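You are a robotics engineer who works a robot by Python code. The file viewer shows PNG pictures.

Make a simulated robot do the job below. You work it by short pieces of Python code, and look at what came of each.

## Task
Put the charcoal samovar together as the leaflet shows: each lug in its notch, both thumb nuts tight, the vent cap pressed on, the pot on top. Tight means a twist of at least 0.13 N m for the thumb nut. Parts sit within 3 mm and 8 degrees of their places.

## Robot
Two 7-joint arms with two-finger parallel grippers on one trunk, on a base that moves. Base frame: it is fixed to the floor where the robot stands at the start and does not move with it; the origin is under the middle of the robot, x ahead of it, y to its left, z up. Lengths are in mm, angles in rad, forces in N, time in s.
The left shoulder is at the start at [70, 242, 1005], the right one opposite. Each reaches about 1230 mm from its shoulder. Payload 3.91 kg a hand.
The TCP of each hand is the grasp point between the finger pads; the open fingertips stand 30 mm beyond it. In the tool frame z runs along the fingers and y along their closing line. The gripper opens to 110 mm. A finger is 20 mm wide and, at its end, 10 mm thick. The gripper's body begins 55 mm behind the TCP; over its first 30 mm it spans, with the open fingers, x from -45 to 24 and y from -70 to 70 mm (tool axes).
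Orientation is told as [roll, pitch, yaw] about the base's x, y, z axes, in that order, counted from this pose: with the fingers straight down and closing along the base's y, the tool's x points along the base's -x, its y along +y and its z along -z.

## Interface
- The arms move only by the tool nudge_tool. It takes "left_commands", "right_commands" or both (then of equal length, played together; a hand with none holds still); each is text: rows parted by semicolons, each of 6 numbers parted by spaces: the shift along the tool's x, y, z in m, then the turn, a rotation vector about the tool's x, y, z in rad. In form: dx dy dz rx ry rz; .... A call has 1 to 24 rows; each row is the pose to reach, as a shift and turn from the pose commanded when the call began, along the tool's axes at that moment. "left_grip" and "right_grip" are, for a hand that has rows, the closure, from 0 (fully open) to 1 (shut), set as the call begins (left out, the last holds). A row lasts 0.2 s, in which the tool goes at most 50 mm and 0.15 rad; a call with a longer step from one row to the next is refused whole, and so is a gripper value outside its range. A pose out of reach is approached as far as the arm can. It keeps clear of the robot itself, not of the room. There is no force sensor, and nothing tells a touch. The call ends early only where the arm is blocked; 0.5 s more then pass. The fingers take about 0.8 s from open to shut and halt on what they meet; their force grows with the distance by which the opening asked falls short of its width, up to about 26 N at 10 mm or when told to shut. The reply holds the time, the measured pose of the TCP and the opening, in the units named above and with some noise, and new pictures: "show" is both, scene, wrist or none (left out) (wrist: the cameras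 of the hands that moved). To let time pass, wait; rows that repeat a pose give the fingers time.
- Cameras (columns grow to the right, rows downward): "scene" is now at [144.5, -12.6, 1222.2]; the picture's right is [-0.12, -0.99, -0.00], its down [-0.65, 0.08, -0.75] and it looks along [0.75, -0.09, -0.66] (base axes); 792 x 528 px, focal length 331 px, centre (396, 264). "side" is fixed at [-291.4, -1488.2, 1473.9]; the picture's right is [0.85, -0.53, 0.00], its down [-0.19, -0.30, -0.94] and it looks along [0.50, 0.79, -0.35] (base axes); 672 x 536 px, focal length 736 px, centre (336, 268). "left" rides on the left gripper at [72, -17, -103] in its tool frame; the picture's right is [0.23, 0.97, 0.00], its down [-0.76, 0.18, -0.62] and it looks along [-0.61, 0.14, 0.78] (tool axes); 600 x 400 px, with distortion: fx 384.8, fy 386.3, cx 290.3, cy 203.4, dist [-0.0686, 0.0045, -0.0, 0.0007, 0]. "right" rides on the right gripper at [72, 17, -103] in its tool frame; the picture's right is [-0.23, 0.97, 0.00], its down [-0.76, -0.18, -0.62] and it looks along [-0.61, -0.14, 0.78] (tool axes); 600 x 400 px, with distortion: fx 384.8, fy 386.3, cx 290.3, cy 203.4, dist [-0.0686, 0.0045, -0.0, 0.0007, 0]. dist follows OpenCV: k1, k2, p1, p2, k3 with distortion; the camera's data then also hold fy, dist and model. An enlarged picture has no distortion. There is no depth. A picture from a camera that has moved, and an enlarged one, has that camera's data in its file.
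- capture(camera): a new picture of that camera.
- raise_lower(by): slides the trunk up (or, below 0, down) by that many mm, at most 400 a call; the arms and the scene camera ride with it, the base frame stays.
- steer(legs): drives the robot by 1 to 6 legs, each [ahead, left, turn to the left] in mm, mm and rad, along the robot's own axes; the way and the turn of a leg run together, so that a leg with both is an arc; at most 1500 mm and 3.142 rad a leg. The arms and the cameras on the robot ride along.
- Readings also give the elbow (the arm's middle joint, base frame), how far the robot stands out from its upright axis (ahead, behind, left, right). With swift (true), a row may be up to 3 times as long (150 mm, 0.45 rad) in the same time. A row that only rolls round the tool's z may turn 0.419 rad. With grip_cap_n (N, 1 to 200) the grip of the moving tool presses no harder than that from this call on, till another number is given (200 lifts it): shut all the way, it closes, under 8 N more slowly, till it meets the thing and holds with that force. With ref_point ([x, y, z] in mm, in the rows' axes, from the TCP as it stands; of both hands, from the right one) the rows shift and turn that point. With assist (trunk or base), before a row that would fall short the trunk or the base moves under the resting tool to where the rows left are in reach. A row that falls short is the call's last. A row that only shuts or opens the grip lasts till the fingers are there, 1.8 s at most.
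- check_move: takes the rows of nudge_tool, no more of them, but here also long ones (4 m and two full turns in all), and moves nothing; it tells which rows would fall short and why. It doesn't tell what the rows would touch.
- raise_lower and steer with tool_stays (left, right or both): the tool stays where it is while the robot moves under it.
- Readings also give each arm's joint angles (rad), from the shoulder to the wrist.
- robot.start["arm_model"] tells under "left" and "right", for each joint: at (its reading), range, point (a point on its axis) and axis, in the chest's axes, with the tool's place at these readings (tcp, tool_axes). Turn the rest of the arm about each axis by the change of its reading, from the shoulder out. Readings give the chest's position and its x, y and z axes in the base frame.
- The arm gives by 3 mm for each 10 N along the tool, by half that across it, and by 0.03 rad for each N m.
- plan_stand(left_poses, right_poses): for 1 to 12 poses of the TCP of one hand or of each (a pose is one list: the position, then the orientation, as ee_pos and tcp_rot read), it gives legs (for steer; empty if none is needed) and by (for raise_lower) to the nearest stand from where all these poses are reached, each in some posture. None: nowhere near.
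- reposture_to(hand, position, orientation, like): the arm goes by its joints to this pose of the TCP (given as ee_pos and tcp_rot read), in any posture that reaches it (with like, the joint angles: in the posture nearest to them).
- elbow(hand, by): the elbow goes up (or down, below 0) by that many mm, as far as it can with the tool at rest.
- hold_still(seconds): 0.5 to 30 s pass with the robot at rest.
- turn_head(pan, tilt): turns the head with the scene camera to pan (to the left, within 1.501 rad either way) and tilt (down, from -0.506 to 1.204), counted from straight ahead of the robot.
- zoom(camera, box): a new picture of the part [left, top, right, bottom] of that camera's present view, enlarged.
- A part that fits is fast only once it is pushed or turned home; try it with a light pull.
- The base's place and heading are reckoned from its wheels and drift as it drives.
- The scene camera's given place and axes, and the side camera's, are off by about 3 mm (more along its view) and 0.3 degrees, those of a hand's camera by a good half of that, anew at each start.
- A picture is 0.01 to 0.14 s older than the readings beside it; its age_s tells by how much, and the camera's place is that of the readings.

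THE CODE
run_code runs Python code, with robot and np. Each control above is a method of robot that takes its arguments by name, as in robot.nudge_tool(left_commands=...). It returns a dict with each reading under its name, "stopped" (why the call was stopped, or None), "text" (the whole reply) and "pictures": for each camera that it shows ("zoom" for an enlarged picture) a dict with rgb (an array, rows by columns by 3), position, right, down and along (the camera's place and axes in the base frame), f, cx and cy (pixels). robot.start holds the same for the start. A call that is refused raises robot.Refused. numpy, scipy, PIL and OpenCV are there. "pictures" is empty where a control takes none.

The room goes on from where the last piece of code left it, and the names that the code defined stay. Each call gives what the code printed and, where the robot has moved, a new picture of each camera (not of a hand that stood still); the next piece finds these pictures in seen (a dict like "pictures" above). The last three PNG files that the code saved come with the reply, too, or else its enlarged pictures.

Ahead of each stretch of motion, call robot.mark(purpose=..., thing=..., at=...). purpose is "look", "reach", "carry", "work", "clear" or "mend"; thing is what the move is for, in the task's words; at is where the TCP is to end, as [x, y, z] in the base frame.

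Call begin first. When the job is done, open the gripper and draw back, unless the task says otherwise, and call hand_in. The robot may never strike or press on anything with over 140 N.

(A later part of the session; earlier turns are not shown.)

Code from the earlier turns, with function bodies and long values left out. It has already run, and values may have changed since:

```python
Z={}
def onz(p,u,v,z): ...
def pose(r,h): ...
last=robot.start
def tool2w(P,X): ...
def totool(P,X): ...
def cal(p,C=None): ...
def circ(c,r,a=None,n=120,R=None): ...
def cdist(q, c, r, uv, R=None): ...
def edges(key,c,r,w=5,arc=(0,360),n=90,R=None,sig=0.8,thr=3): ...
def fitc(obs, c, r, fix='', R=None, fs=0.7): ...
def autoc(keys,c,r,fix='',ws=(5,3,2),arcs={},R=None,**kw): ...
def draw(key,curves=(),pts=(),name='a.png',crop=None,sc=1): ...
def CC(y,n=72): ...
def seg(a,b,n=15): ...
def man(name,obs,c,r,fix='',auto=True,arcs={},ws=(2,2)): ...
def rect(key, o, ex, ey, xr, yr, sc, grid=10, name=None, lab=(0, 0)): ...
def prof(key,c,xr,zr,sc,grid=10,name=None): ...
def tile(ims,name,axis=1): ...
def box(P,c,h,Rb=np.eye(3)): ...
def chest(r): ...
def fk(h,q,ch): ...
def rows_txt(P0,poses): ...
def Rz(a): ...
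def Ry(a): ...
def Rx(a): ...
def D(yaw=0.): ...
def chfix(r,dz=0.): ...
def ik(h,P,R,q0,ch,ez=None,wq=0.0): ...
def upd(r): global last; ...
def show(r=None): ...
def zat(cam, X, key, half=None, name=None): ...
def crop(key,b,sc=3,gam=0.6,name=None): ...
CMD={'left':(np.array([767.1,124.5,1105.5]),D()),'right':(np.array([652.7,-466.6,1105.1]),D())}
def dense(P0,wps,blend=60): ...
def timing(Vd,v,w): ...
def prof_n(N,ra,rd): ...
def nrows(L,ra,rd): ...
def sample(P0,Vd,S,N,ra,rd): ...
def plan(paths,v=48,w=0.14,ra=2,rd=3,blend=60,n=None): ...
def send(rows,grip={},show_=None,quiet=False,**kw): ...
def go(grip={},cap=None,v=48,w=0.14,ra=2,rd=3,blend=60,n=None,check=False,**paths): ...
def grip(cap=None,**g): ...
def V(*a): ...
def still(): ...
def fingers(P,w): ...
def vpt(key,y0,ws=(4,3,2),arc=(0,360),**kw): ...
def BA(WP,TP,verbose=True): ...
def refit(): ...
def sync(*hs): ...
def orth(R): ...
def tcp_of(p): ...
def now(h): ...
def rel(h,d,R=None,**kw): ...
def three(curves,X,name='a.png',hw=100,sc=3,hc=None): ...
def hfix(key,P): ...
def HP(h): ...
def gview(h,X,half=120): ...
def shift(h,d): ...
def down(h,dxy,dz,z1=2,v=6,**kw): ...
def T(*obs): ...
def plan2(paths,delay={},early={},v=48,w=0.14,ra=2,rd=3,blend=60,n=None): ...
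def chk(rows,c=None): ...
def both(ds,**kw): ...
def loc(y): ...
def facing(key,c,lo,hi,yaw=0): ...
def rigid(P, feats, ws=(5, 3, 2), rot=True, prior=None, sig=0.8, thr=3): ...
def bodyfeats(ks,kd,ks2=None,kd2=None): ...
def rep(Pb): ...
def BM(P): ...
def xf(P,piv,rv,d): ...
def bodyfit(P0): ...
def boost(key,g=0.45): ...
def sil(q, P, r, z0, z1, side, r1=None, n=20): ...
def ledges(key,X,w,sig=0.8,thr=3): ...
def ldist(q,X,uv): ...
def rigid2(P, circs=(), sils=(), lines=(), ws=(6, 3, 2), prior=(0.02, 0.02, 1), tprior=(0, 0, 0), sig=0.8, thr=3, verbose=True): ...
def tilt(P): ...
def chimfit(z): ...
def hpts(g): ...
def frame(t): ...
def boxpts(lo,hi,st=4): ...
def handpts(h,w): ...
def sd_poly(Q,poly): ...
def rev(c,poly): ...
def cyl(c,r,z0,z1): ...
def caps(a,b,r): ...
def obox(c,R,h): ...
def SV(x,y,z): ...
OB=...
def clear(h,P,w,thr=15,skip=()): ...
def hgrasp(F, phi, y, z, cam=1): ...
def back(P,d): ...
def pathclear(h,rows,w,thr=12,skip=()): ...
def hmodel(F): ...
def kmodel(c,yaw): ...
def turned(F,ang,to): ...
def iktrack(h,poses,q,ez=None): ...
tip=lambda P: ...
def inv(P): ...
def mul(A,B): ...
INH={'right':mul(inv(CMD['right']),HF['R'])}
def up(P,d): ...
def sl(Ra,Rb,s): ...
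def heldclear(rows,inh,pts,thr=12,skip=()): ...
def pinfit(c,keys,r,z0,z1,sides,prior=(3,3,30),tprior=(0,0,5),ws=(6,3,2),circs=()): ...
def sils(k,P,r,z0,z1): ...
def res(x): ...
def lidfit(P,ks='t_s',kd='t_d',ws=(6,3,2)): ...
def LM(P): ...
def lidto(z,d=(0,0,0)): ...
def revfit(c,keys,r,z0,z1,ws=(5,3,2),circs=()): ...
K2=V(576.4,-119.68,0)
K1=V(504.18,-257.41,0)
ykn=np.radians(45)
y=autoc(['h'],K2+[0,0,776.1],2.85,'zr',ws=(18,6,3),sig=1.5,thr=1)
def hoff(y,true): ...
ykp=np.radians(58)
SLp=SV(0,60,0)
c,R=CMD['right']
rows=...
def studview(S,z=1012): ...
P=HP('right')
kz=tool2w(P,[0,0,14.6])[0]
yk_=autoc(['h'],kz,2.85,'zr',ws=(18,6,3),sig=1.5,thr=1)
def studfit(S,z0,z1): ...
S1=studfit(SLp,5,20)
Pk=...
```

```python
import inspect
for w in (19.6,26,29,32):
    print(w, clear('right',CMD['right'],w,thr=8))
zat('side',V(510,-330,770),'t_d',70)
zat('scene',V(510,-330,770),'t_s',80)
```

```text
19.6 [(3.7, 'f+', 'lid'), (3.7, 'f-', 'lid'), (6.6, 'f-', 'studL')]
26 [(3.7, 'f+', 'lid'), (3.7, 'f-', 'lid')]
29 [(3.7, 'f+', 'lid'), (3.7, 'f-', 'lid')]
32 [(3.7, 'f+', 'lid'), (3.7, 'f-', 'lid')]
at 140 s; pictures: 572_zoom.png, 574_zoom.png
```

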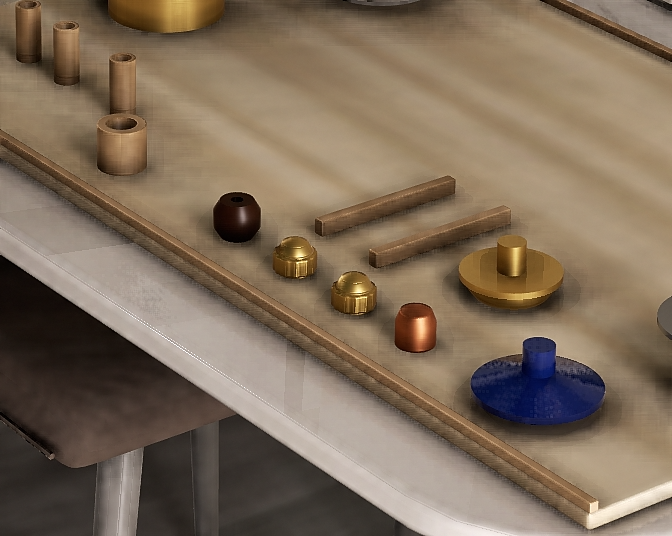

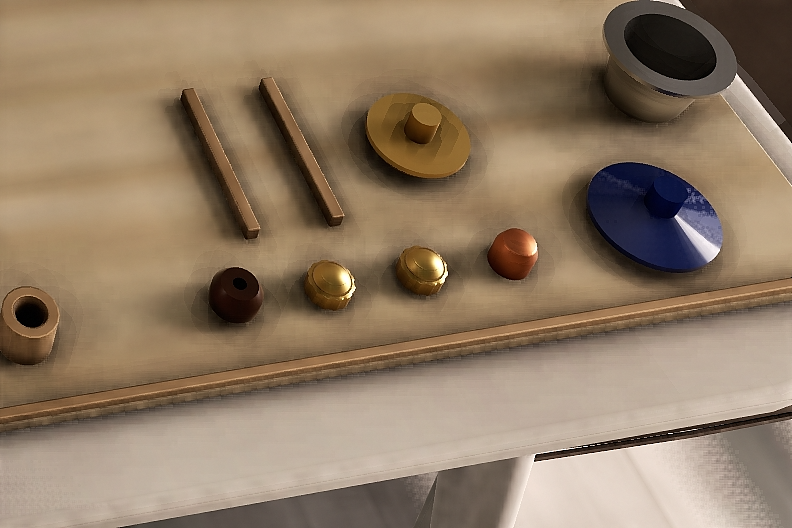

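```python
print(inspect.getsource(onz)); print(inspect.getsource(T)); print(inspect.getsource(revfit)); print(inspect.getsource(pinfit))
lip=[onz('t_s',(u,v),762.5) for u,v in [(100,391),(400,341),(700,291)]]
print(lip)
print(K1)
```

```text
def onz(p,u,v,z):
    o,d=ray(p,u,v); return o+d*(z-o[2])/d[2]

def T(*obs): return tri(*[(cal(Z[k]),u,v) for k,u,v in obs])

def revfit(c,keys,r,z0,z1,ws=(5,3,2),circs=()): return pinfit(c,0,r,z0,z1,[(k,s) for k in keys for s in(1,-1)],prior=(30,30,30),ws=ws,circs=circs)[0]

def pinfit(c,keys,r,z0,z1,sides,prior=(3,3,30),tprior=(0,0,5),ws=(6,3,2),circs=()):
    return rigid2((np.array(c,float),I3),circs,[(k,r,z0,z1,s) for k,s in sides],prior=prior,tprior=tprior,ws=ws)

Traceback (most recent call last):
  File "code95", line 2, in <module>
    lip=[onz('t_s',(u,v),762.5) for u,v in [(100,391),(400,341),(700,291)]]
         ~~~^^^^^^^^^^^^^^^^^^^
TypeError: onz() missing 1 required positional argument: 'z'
at 140 s; pictures: none, as the robot has not moved
```

```python
lip=np.array([onz(cal(Z['t_s']),u,v,762.5) for u,v in [(100,391),(400,341),(700,291)]])
print(lip.round(1)); print(K1)
lp=np.polyfit(lip[:,1],lip[:,0],1)
OB['lip']=lambda X: np.maximum(X[:,0]-np.polyval(lp,X[:,1]),X[:,2]-763)
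OB.pop('knob2',None)
def cyl_(c,r,z0,z1):
    c=np.array(c,float)
    def f(X):
        dr=np.linalg.norm(X[:,:2]-c[:2],axis=1)-r; dz=np.maximum(z0-X[:,2],X[:,2]-z1)
        return np.where((dr>0)&(dz>0),np.hypot(dr,dz),np.maximum(dr,dz))
    return f
OB['nut1']=cyl_((506.9,-301.3),10.5,758,773);OB['nut2']=cyl_((509.7,-343.9),10.5,758,773);OB['vcap']=cyl_((512.4,-386.8),9.5,758,775)
OB['knobL']=cyl_(S1,11,989,1007)
for y in (20,30,40,50,58):
    print(y, clear('right',(V(K1[0],K1[1],790.7),D(np.radians(y))),30,thr=12))
```

```text
[[ 470.  -189.3  762.5]
 [ 478.8 -321.4  762.5]
 [ 488.  -460.8  762.5]]
[ 504.18 -257.41    0.  ]
20 [(2.5, 'f+', 'board'), (2.5, 'f-', 'board'), (3.9, 'f+', 'knob1'), (4.1, 'f-', 'knob1'), (6.8, 'f-', 'nut1'), (10.1, 'f+', 'table'), (10.1, 'f-', 'table')]
30 [(2.5, 'f+', 'board'), (2.5, 'f-', 'board'), (3.9, 'f+', 'knob1'), (4.1, 'f-', 'knob1'), (6.8, 'f-', 'nut1'), (9.6, 'f+', 'lip'), (10.1, 'f+', 'table'), (10.1, 'f-', 'table')]
40 [(2.5, 'f+', 'board'), (2.5, 'f-', 'board'), (3.9, 'f+', 'knob1'), (4.1, 'f-', 'knob1'), (6.8, 'f+', 'lip'), (8.7, 'f-', 'nut1'), (10.1, 'f+', 'table'), (10.1, 'f-', 'table')]
50 [(2.5, 'f+', 'board'), (2.5, 'f-', 'board'), (3.9, 'f+', 'knob1'), (4.1, 'f-', 'knob1'), (4.6, 'f+', 'lip'), (10.1, 'f+', 'table'), (10.1, 'f-', 'table')]
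58 [(2.5, 'f+', 'board'), (2.5, 'f-', 'board'), (3.5, 'f+', 'lip'), (3.9, 'f+', 'knob1'), (4.1, 'f-', 'knob1'), (10.1, 'f+', 'table'), (10.1, 'f-', 'table')]
at 140 s; pictures: none, as the robot has not moved
```

```python
c,R=CMD['right']
Rg=D(np.radians(40))
hov=V(K1[0],K1[1],822)
robot.mark(purpose='clear',thing='left knob',at=[float(c[0]),float(c[1]),1085.])
grip(right=30)
rows=plan2({'right':[(c+[0,0,72],R,30),(V(570,40,1090),D(np.radians(52)),120),(V(K1[0],K1[1],900),Rg,60),(hov,Rg)]})
print(len(rows['right']),pathclear('right',rows['right'],30)); t=chk(rows); print(t[:300])
if 'every row is in reach' in t:
    robot.mark(purpose='reach',thing='second knob',at=[float(K1[0]),float(K1[1]),790.7])
    send(rows)
    gview('right',V(K1[0],K1[1],770),110)
```

```text
right rows 1 pos [ 615.8  247.9 1020.8] err [-0.2 -0.3 -1.9] rot err [ 0.002  0.006 -0.004] w 29.7 q [ 1.77  0.09 -1.69  1.75  1.74 -1.44  0.63] el [600.7, -256.8, 1276.4]
17 {('f-', 'knobL'): (3.7, 0), ('f+', 'knobL'): (5.4, 0), ('f-', 'studL'): (11.8, 0)}
every row is in reach
right rows 17 pos [ 503.7 -258.8  819.9] err [-0.5 -1.4 -2.1] rot err [-0.005  0.002  0.001] w 29.7 q [ 1.6   1.11 -1.99  2.38  1.28 -1.3   0.61] el [339.4, -712.0, 1158.6]
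at 145 s; pictures: scene, right, side, 579_zoom.png, 581_zoom.png, 583_zoom.png
```

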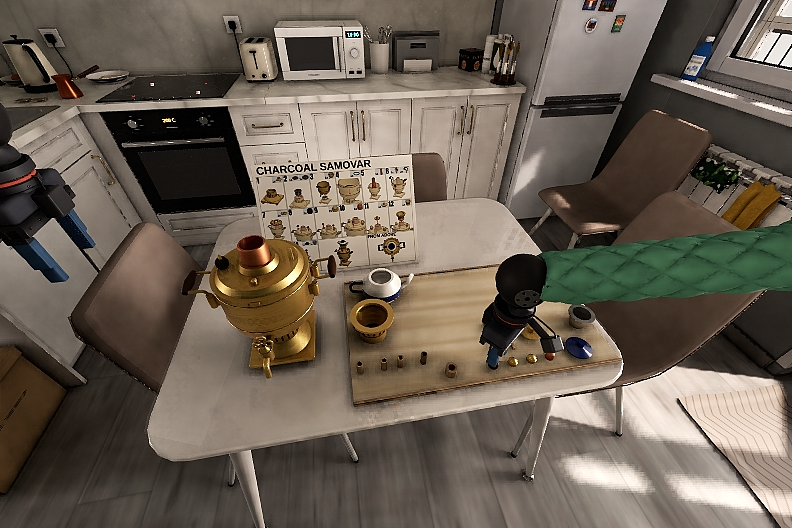

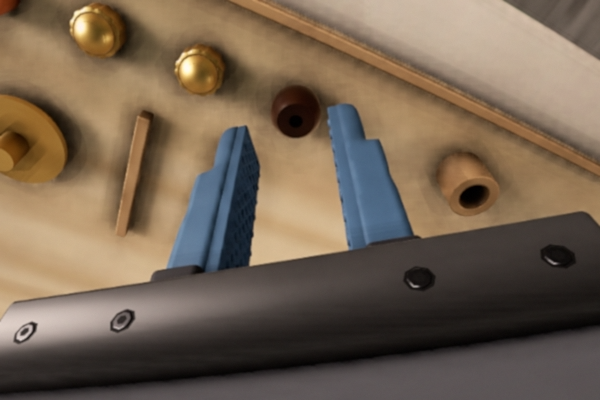

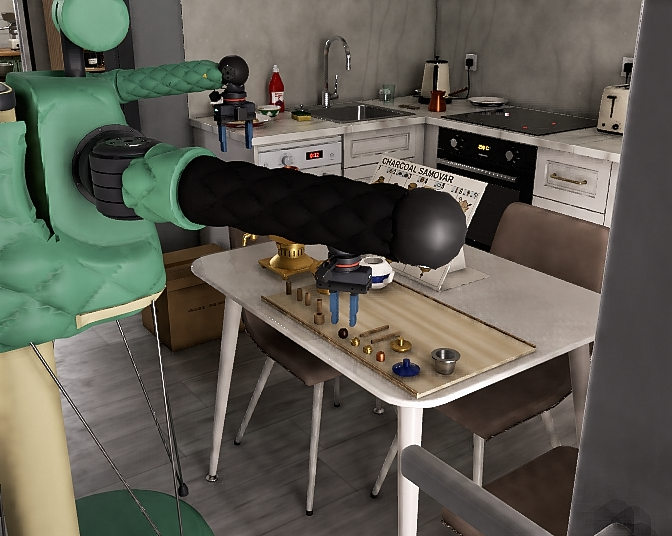

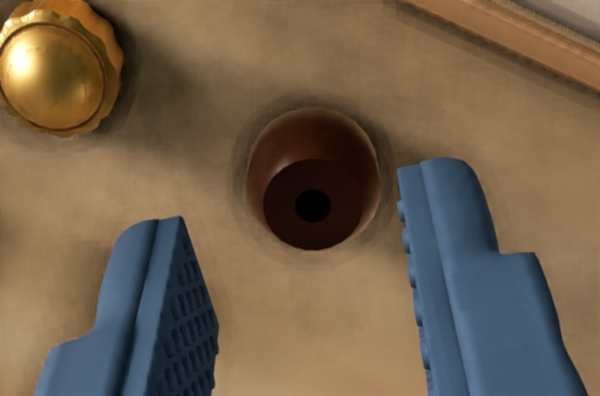

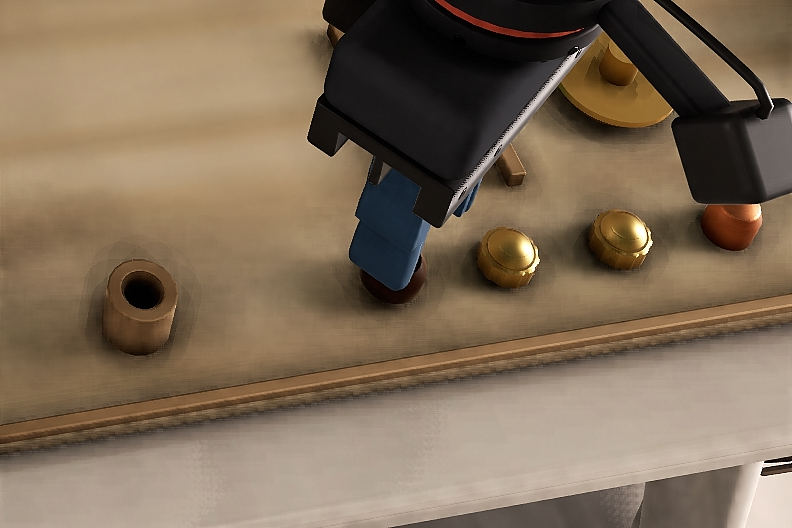

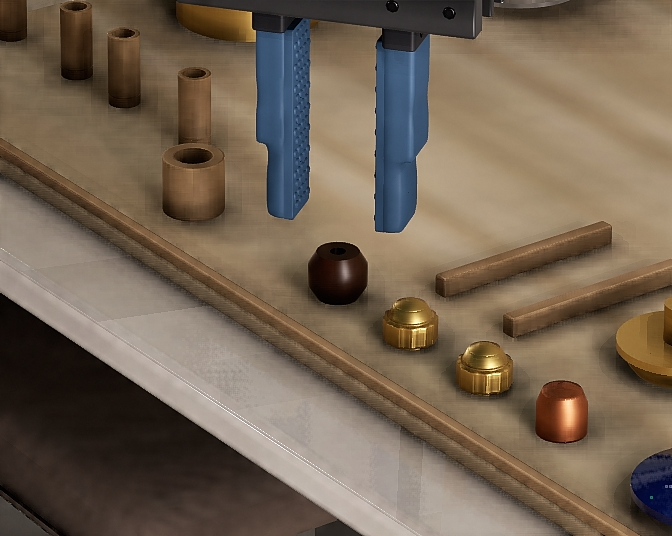

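```python
print(onz(cal(Z['h']),313,206,776.2), K1)
N1=V(506.9,-301.3,0);N2=V(509.7,-343.9,0);VC=V(512.4,-386.8,0)
zat('right',N1+[0,0,765],'hn1',50);hfix('hn1',HP('right'))
zat('right',N2+[0,0,765],'hn2',50);hfix('hn2',HP('right'))
zat('side',V(509,-343,765),'dn',40)
print([k for k in INH]); print(INH.get('knob'), INH.get('knob2'))
```

```text
[ 503.809 -255.848  776.2  ] [ 504.18 -257.41    0.  ]
['right', 'left']
None None
at 145 s; pictures: 586_zoom.png, 588_zoom.png, 590_zoom.png
```

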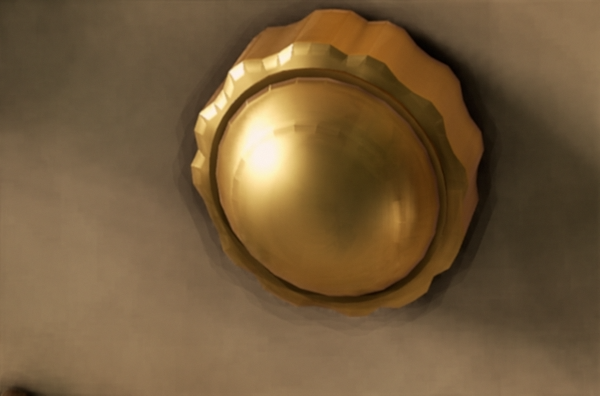

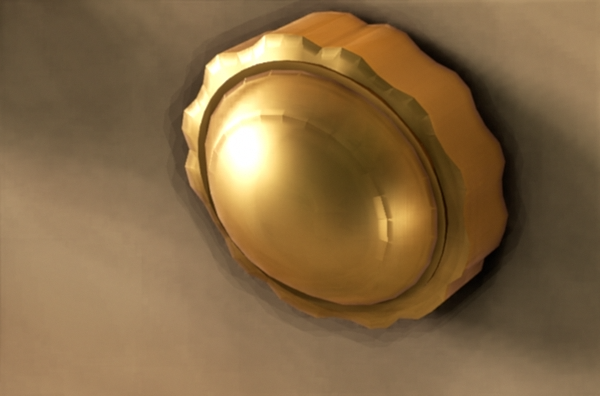

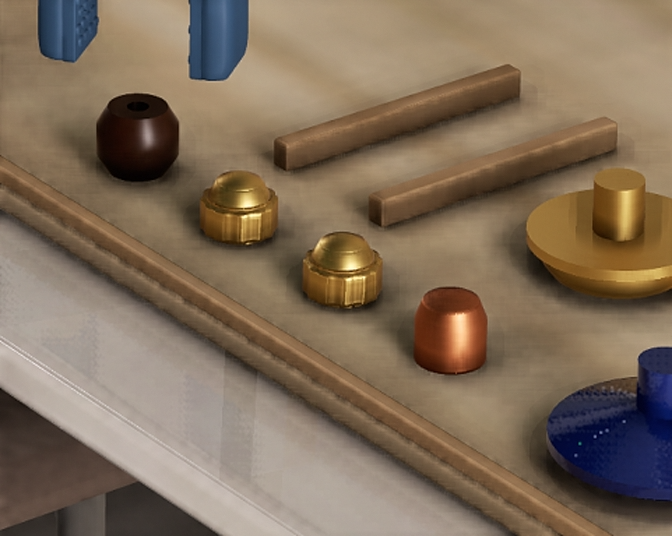

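```python
c,R=CMD['right']
go(right=[(V(503.8,-256.0,808),R,8),(V(503.8,-256.0,790.7),R)],v=14)
grip(right=0)
gview('right',V(K1[0],K1[1],770),110)
```

```text
right rows 5 pos [ 504.3 -257.4  789.6] err [ 0.5 -1.4 -1.1] rot err [-0.005  0.002  0.001] w 29.7 q [ 1.54  1.09 -2.    2.36  1.22 -1.27  0.63] el [351.3, -706.0, 1146.1]
right rows 1 pos [ 504.1 -257.5  789.7] err [ 0.3 -1.5 -1. ] rot err [-0.005  0.002  0.001] w 20.7 q [ 1.54  1.09 -2.    2.36  1.23 -1.27  0.63] el [351.3, -706.0, 1146.1]
at 147 s; pictures: scene, right, side, 594_zoom.png, 596_zoom.png, 598_zoom.png
```

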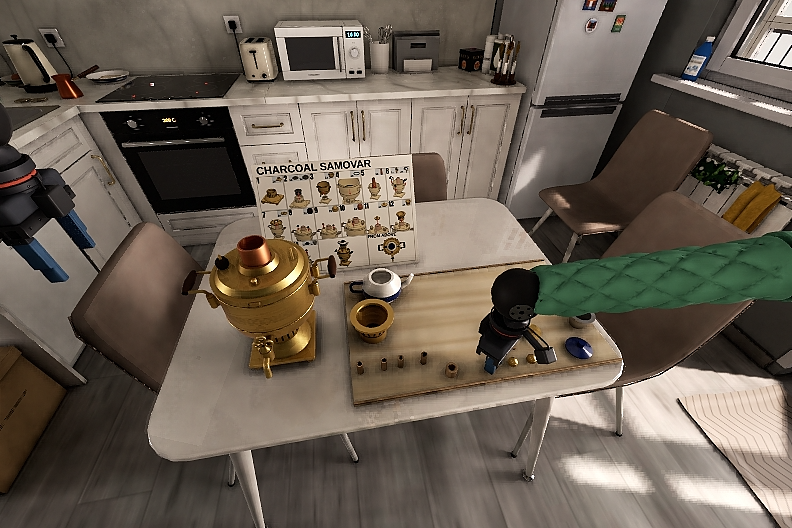

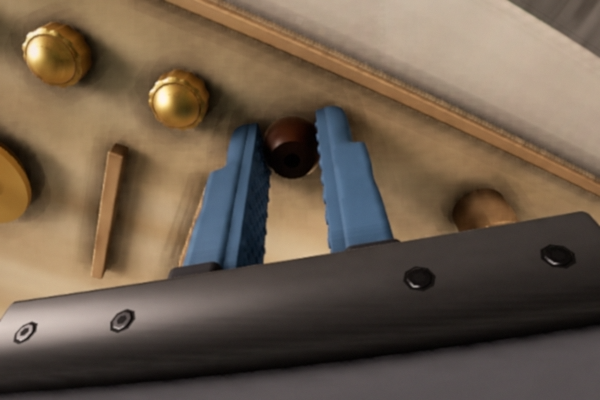

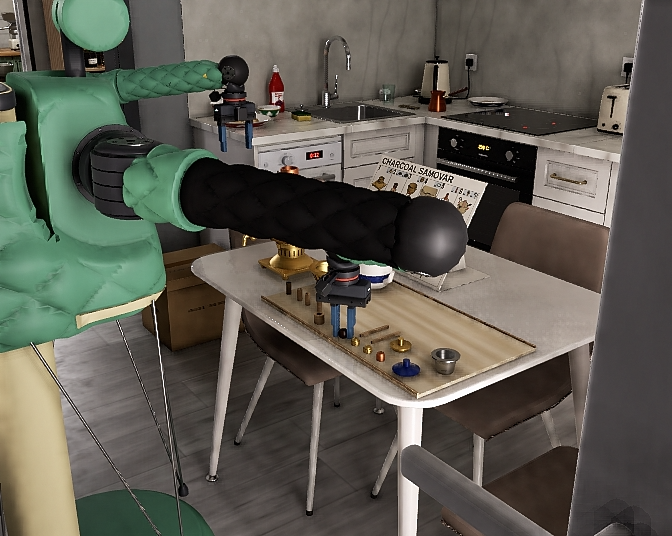

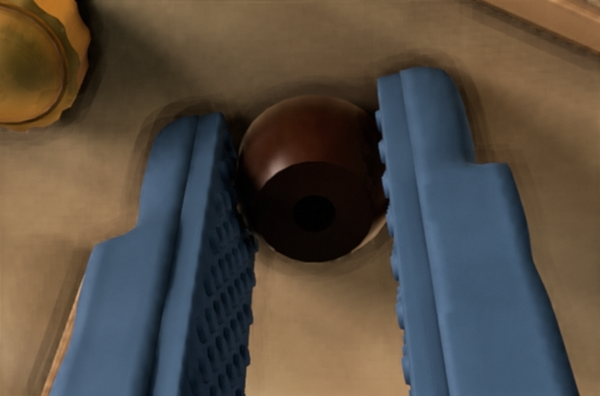

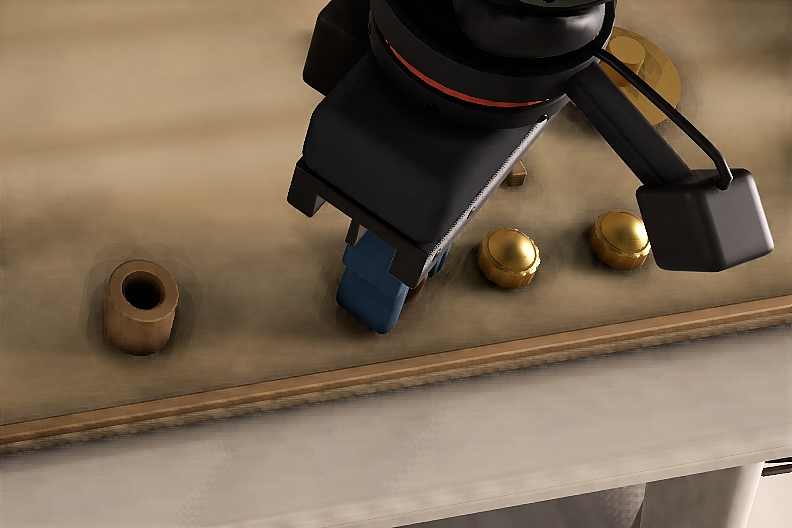

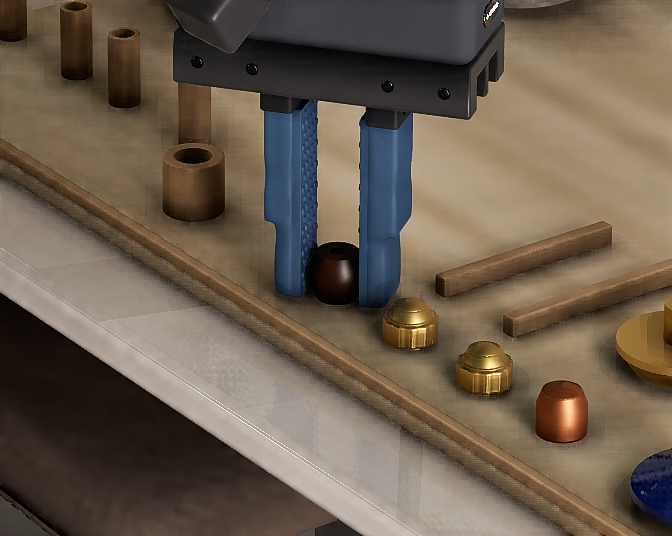

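```python
c,R=CMD['right']
S2=SV(0,-60,0); print(S2, (V(621.1,188,0)*2-S1*[1,1,0]))
OB.pop('knob1',None)
Rp=D(ykp)
tgt=V(624.9,128.8,1052)
print(clear('right',(tgt-[0,0,29.3],Rp),30,thr=10))
rows=plan2({'right':[(c+[0,0,110],R,60),(V(560,-40,1075),D(np.radians(52)),120),(tgt+[0,0,25],Rp,25),(tgt,Rp)]},rd=4)
print(len(rows['right']),pathclear('right',rows['right'],21)); t=chk(rows); print(t[:300])
if 'every row is in reach' in t:
    robot.mark(purpose='carry',thing='second knob',at=[624.9,128.8,1022.7])
    send(rows)
    studview(S2)
```

```text
[624.826 128.252   0.   ] [625.489 128.491   0.   ]
[(3.7, 'f+', 'lid'), (3.7, 'f-', 'lid')]
15 {('f-', 'studR'): (10.3, 14), ('f+', 'studR'): (10.7, 14)}
every row is in reach
right rows 15 pos [ 624.8  127.7 1048.9] err [-0.1 -1.1 -3.1] rot err [ 0.002  0.001 -0.003] w 20.7 q [ 1.82  0.31 -1.68  1.91  1.78 -1.46  0.56] el [581.8, -369.7, 1292.4]
at 151 s; pictures: scene, right, side, 603_zoom.png, 605_zoom.png, 607_zoom.png
```

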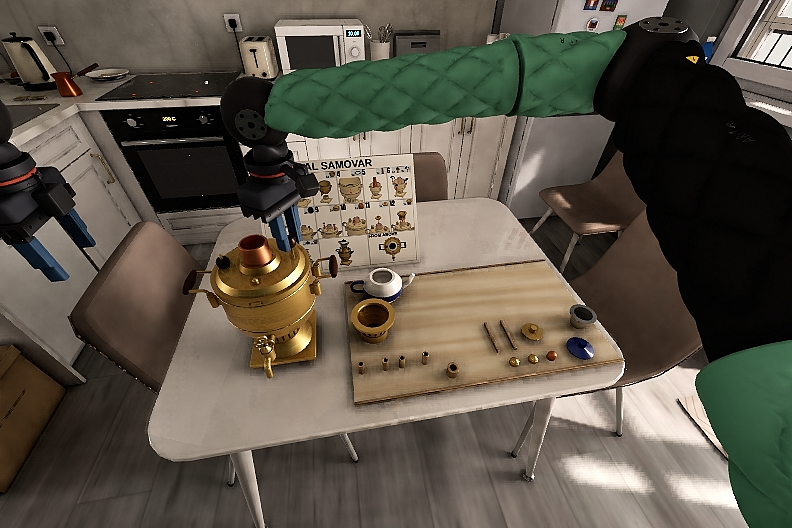

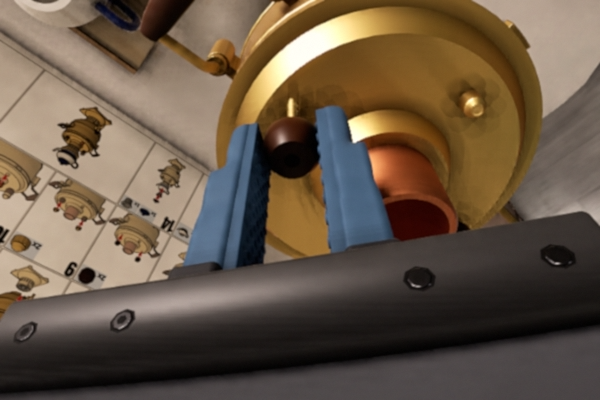

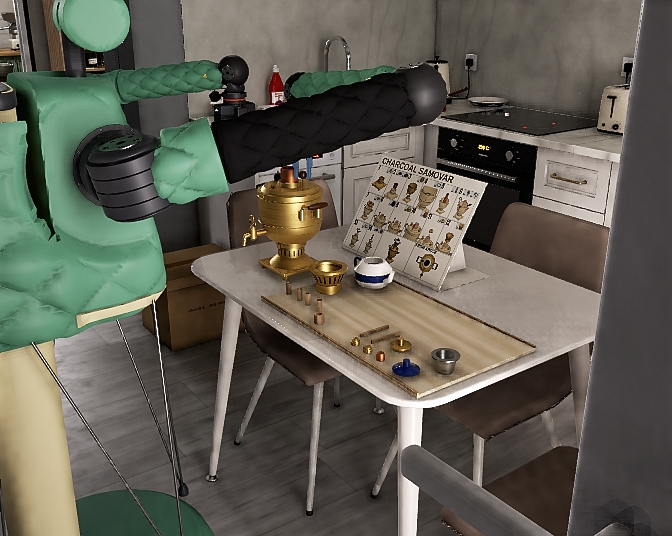

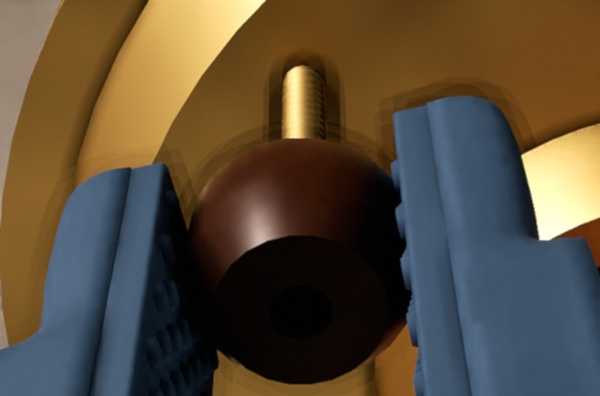

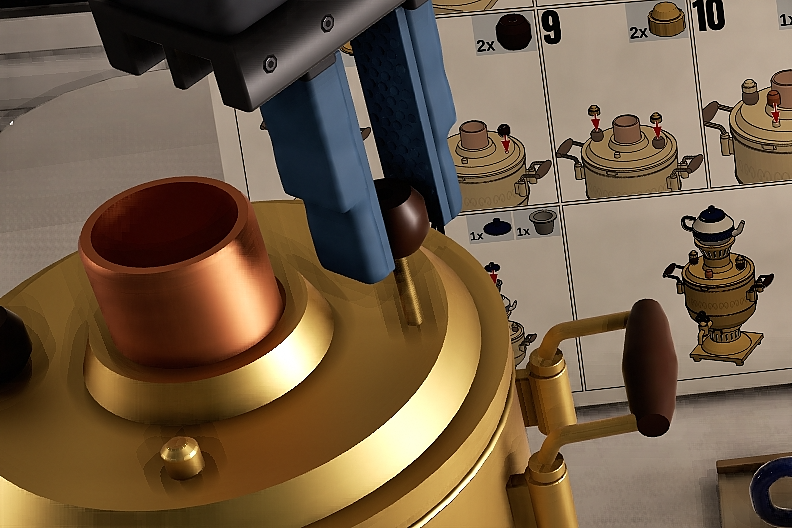

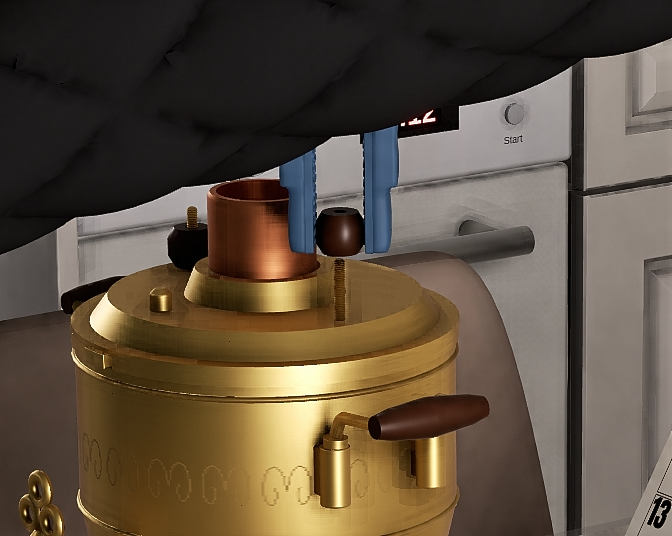

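```python
S2m=studfit(S2,992,1010); print('stud fixed',S2m)
print('knob hole hand',onz(cal(Z['h']),301,312,1037.5))
Ph=pinfit(S2+[0,0,989],0,2.4,991,1003,[('h',1),('h',-1)],prior=(3,3,30),ws=(8,4,3)) if 0 else None
print('stud base hand',[onz(cal(Z['h']),304,v,989) for v in (78,82,86)])
print('knob top fixed', T(('t_s',386,191),('t_d',340,210.5)))
kc=onz(cal(Z['h']),301,312,1037.5)
cur=[np.vstack([circ(S2m*[1,1,0]+[0,0,z],2.4,n=16) for z in (989,1015.3)]),np.vstack([circ(kc,7.2,n=36),circ(kc,2.7,n=16),circ(kc-[0,0,9],10.9,n=40)]),fingers(HP('right'),20.7)]
three(cur,S2+[0,0,1018],hw=100,sc=3)
```

```text
res [None, None, None, None]
stud fixed [624.826 128.252 989.   ]
knob hole hand [ 624.983  128.846 1037.5  ]
stud base hand [array([623.775, 128.299, 989.   ]), array([624.121, 128.647, 989.   ]), array([624.469, 128.995, 989.   ])]
knob top fixed (array([ 625.23 ,  126.706, 1037.676]), [0.6, 0.6])
at 151 s; pictures: a.png
```

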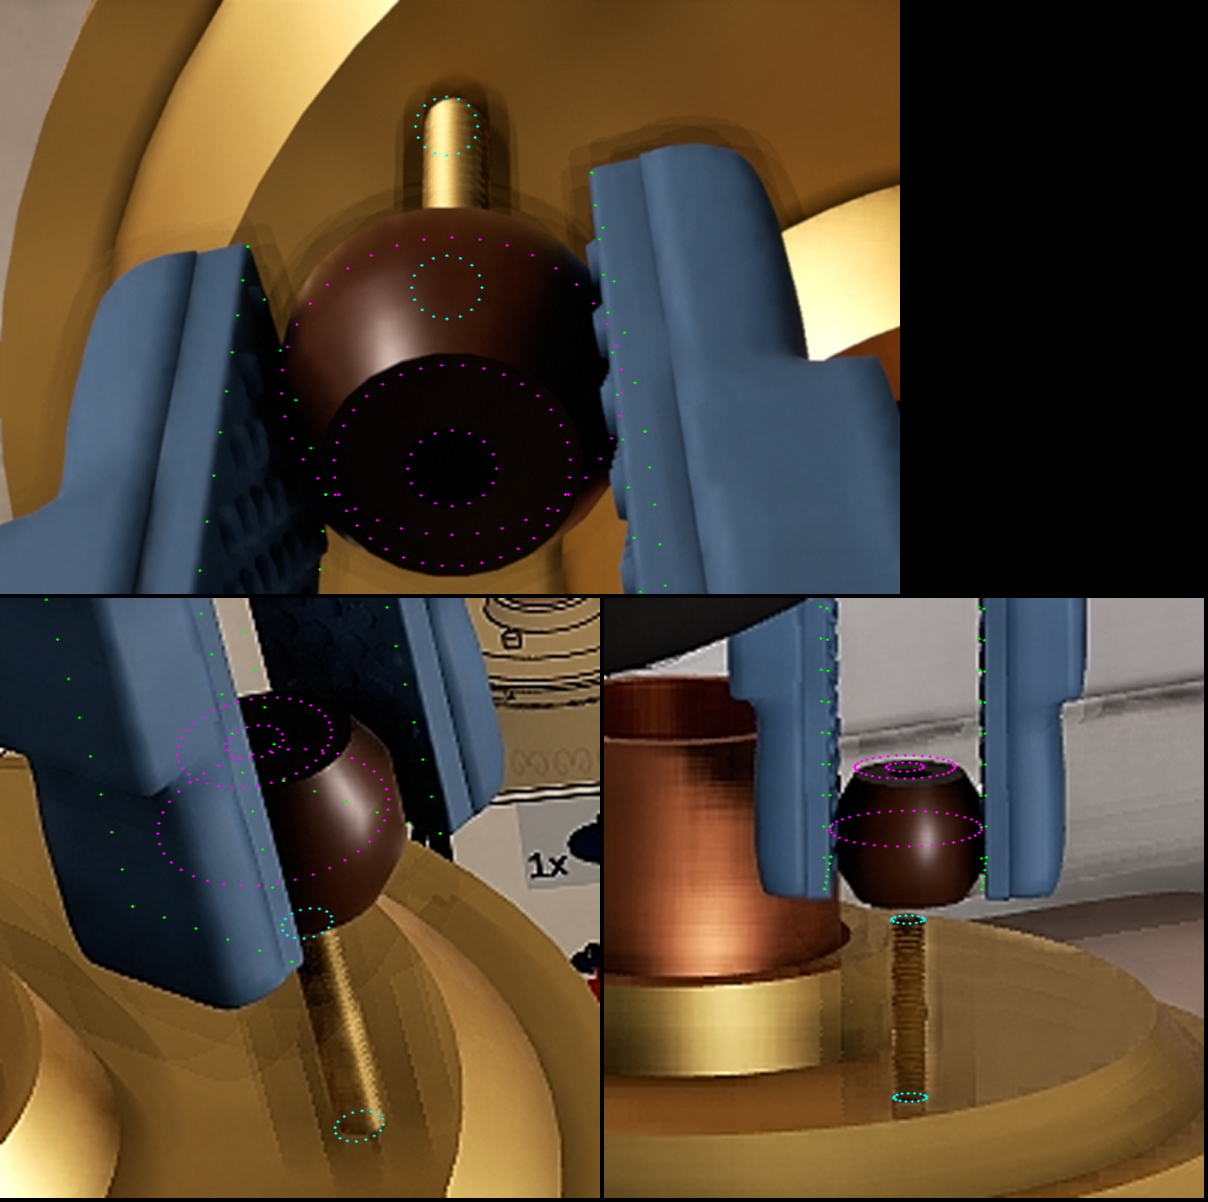

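```python
down('right',(-0.35,0.05),29.3,z1=2,v=6)
studview(S2)
```

```text
right rows 8 pos [ 625.5  127.6 1019.8] err [ 1.  -1.3 -2.9] rot err [ 0.002  0.001 -0.003] w 20.7 q [ 1.79  0.31 -1.7   1.92  1.74 -1.44  0.58] el [588.0, -375.8, 1274.8]
at 152 s; pictures: scene, right, side, 611_zoom.png, 613_zoom.png, 615_zoom.png
```

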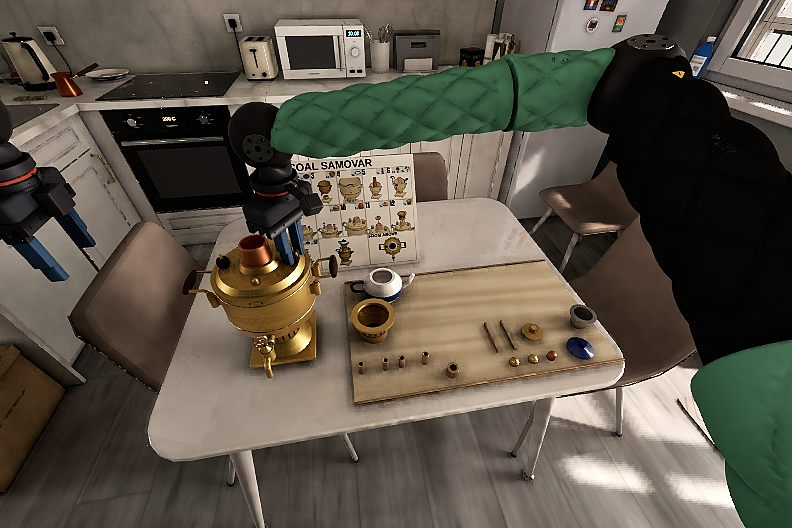

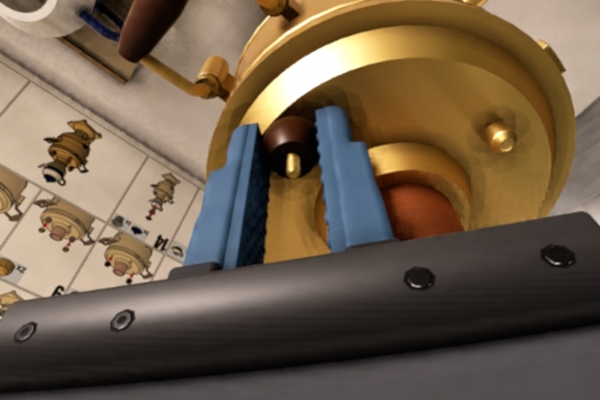

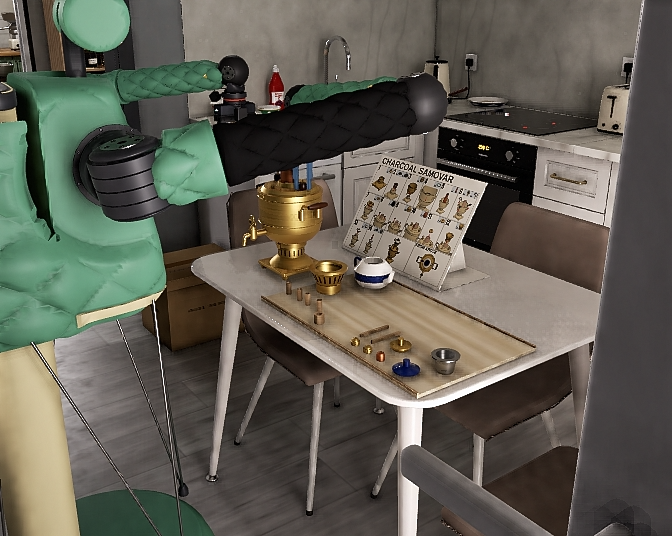

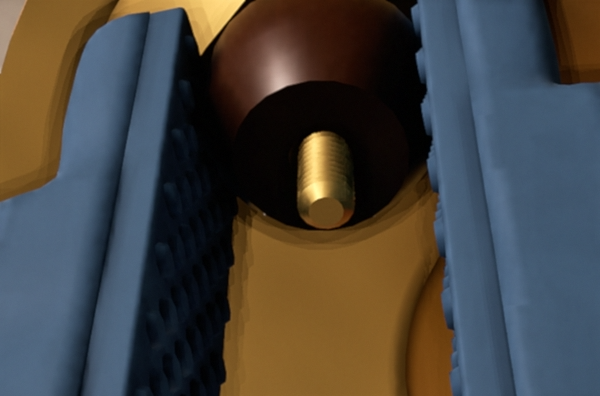

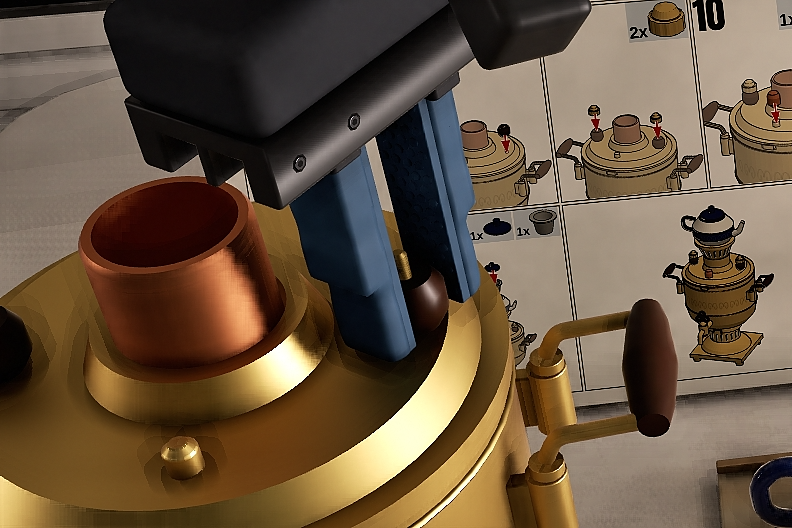

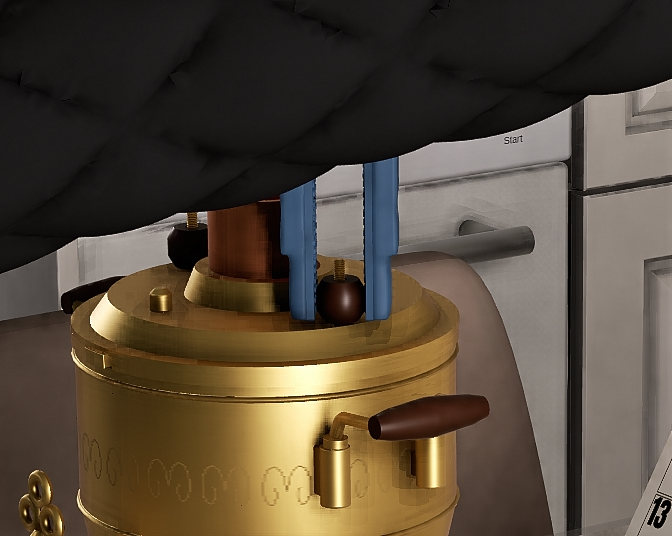

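```python
OB['knobR']=cyl_(S2,11,989,1007)
off=V(0.38,-1.56,0)
for k,(u,v) in (('hn1',(328,187)),('hn2',(322,183))):
    print(k,[ (onz(cal(Z[k]),u,v,z)+off).round(2) for z in (767,768)])
zat('scene',V(509,-343,765),'sn',66)
zat('side',V(509,-343,765),'dn',56)
def nutc(c,z0=758.2): return [np.vstack([circ([c[0],c[1],z0],10,n=32),circ([c[0],c[1],z0+8.5],10,n=32)]),circ([c[0],c[1],z0+9.5],7.8,n=24)]
cur=nutc(N1)+nutc(N2)+[np.vstack([circ(VC+[0,0,758.2],9,n=32),circ(VC+[0,0,774.2],7,n=32)])]
a=draw('sn',cur,name=None,crop=[200,170,620,350],sc=3); b=draw('dn',cur,name=None,crop=[200,170,480,380],sc=4)
tile([a,b],'a.png',0)
# roll range test
c,R=CMD['right']
def yawrows(p0,p1,y0,y1,n): return [(p0+(p1-p0)*t,D(y0+(y1-y0)*t)) for t in np.arange(1,n+1)/n]
for y1 in (250,-70):
    print(y1,chk({'right':yawrows(c+[0,0,20],c+[0,0,20],ykp,np.radians(y1),10)})[:400] if abs(y1-58)<180 else '')
print(robot.start['arm_model']['right'])
```

```text
hn1 [array([ 507.2 , -301.67,  767.  ]), array([ 506.76, -301.62,  768.  ])]
hn2 [array([ 509.53, -345.09,  767.  ]), array([ 509.08, -344.76,  768.  ])]
250 
-70 every row is in reach
{'at': [-0.25464, 2.1965, 0.42883, 1.86122, 2.17538, -1.49487, 0.4859], 'range': [[-1.15192, 2.96706], [-0.40143, 2.56563], [-2.56563, 2.56563], [0.03491, 2.51327], [-2.86234, 2.86234], [-2.00713, 2.00713], [-3.00197, 3.00197]], 'point': [[61.3, -154.0, 1.6], [61.3, -240.6, 1.7], [84.4, -371.9, 94.1], [174.2, -669.3, 313.6], [330.6, -621.2, 325.0], [630.3, -463.3, 303.8], [631.2, -463.4, 248.8]], 'axis': [[0.0, -1.0, 0.0019], [-0.9699, 0.0005, 0.2435], [0.1426, -0.8095, 0.5695], [-0.2238, 0.5341, 0.8152], [0.883, 0.4653, -0.0624], [0.4667, -0.8843, 0.0103], [0.0167, -0.0029, -0.9999]], 'slides': [False, False, False, False, False, False, False], 'tcp': [633.5,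 -463.8, 113.9], 'tool_axes': [[-0.9999, 0.0002, -0.0167], [0.0002, 1.0, -0.0029], [0.0167, -0.0029, -0.9999]]}
at 152 s; pictures: scene, side, a.png
```

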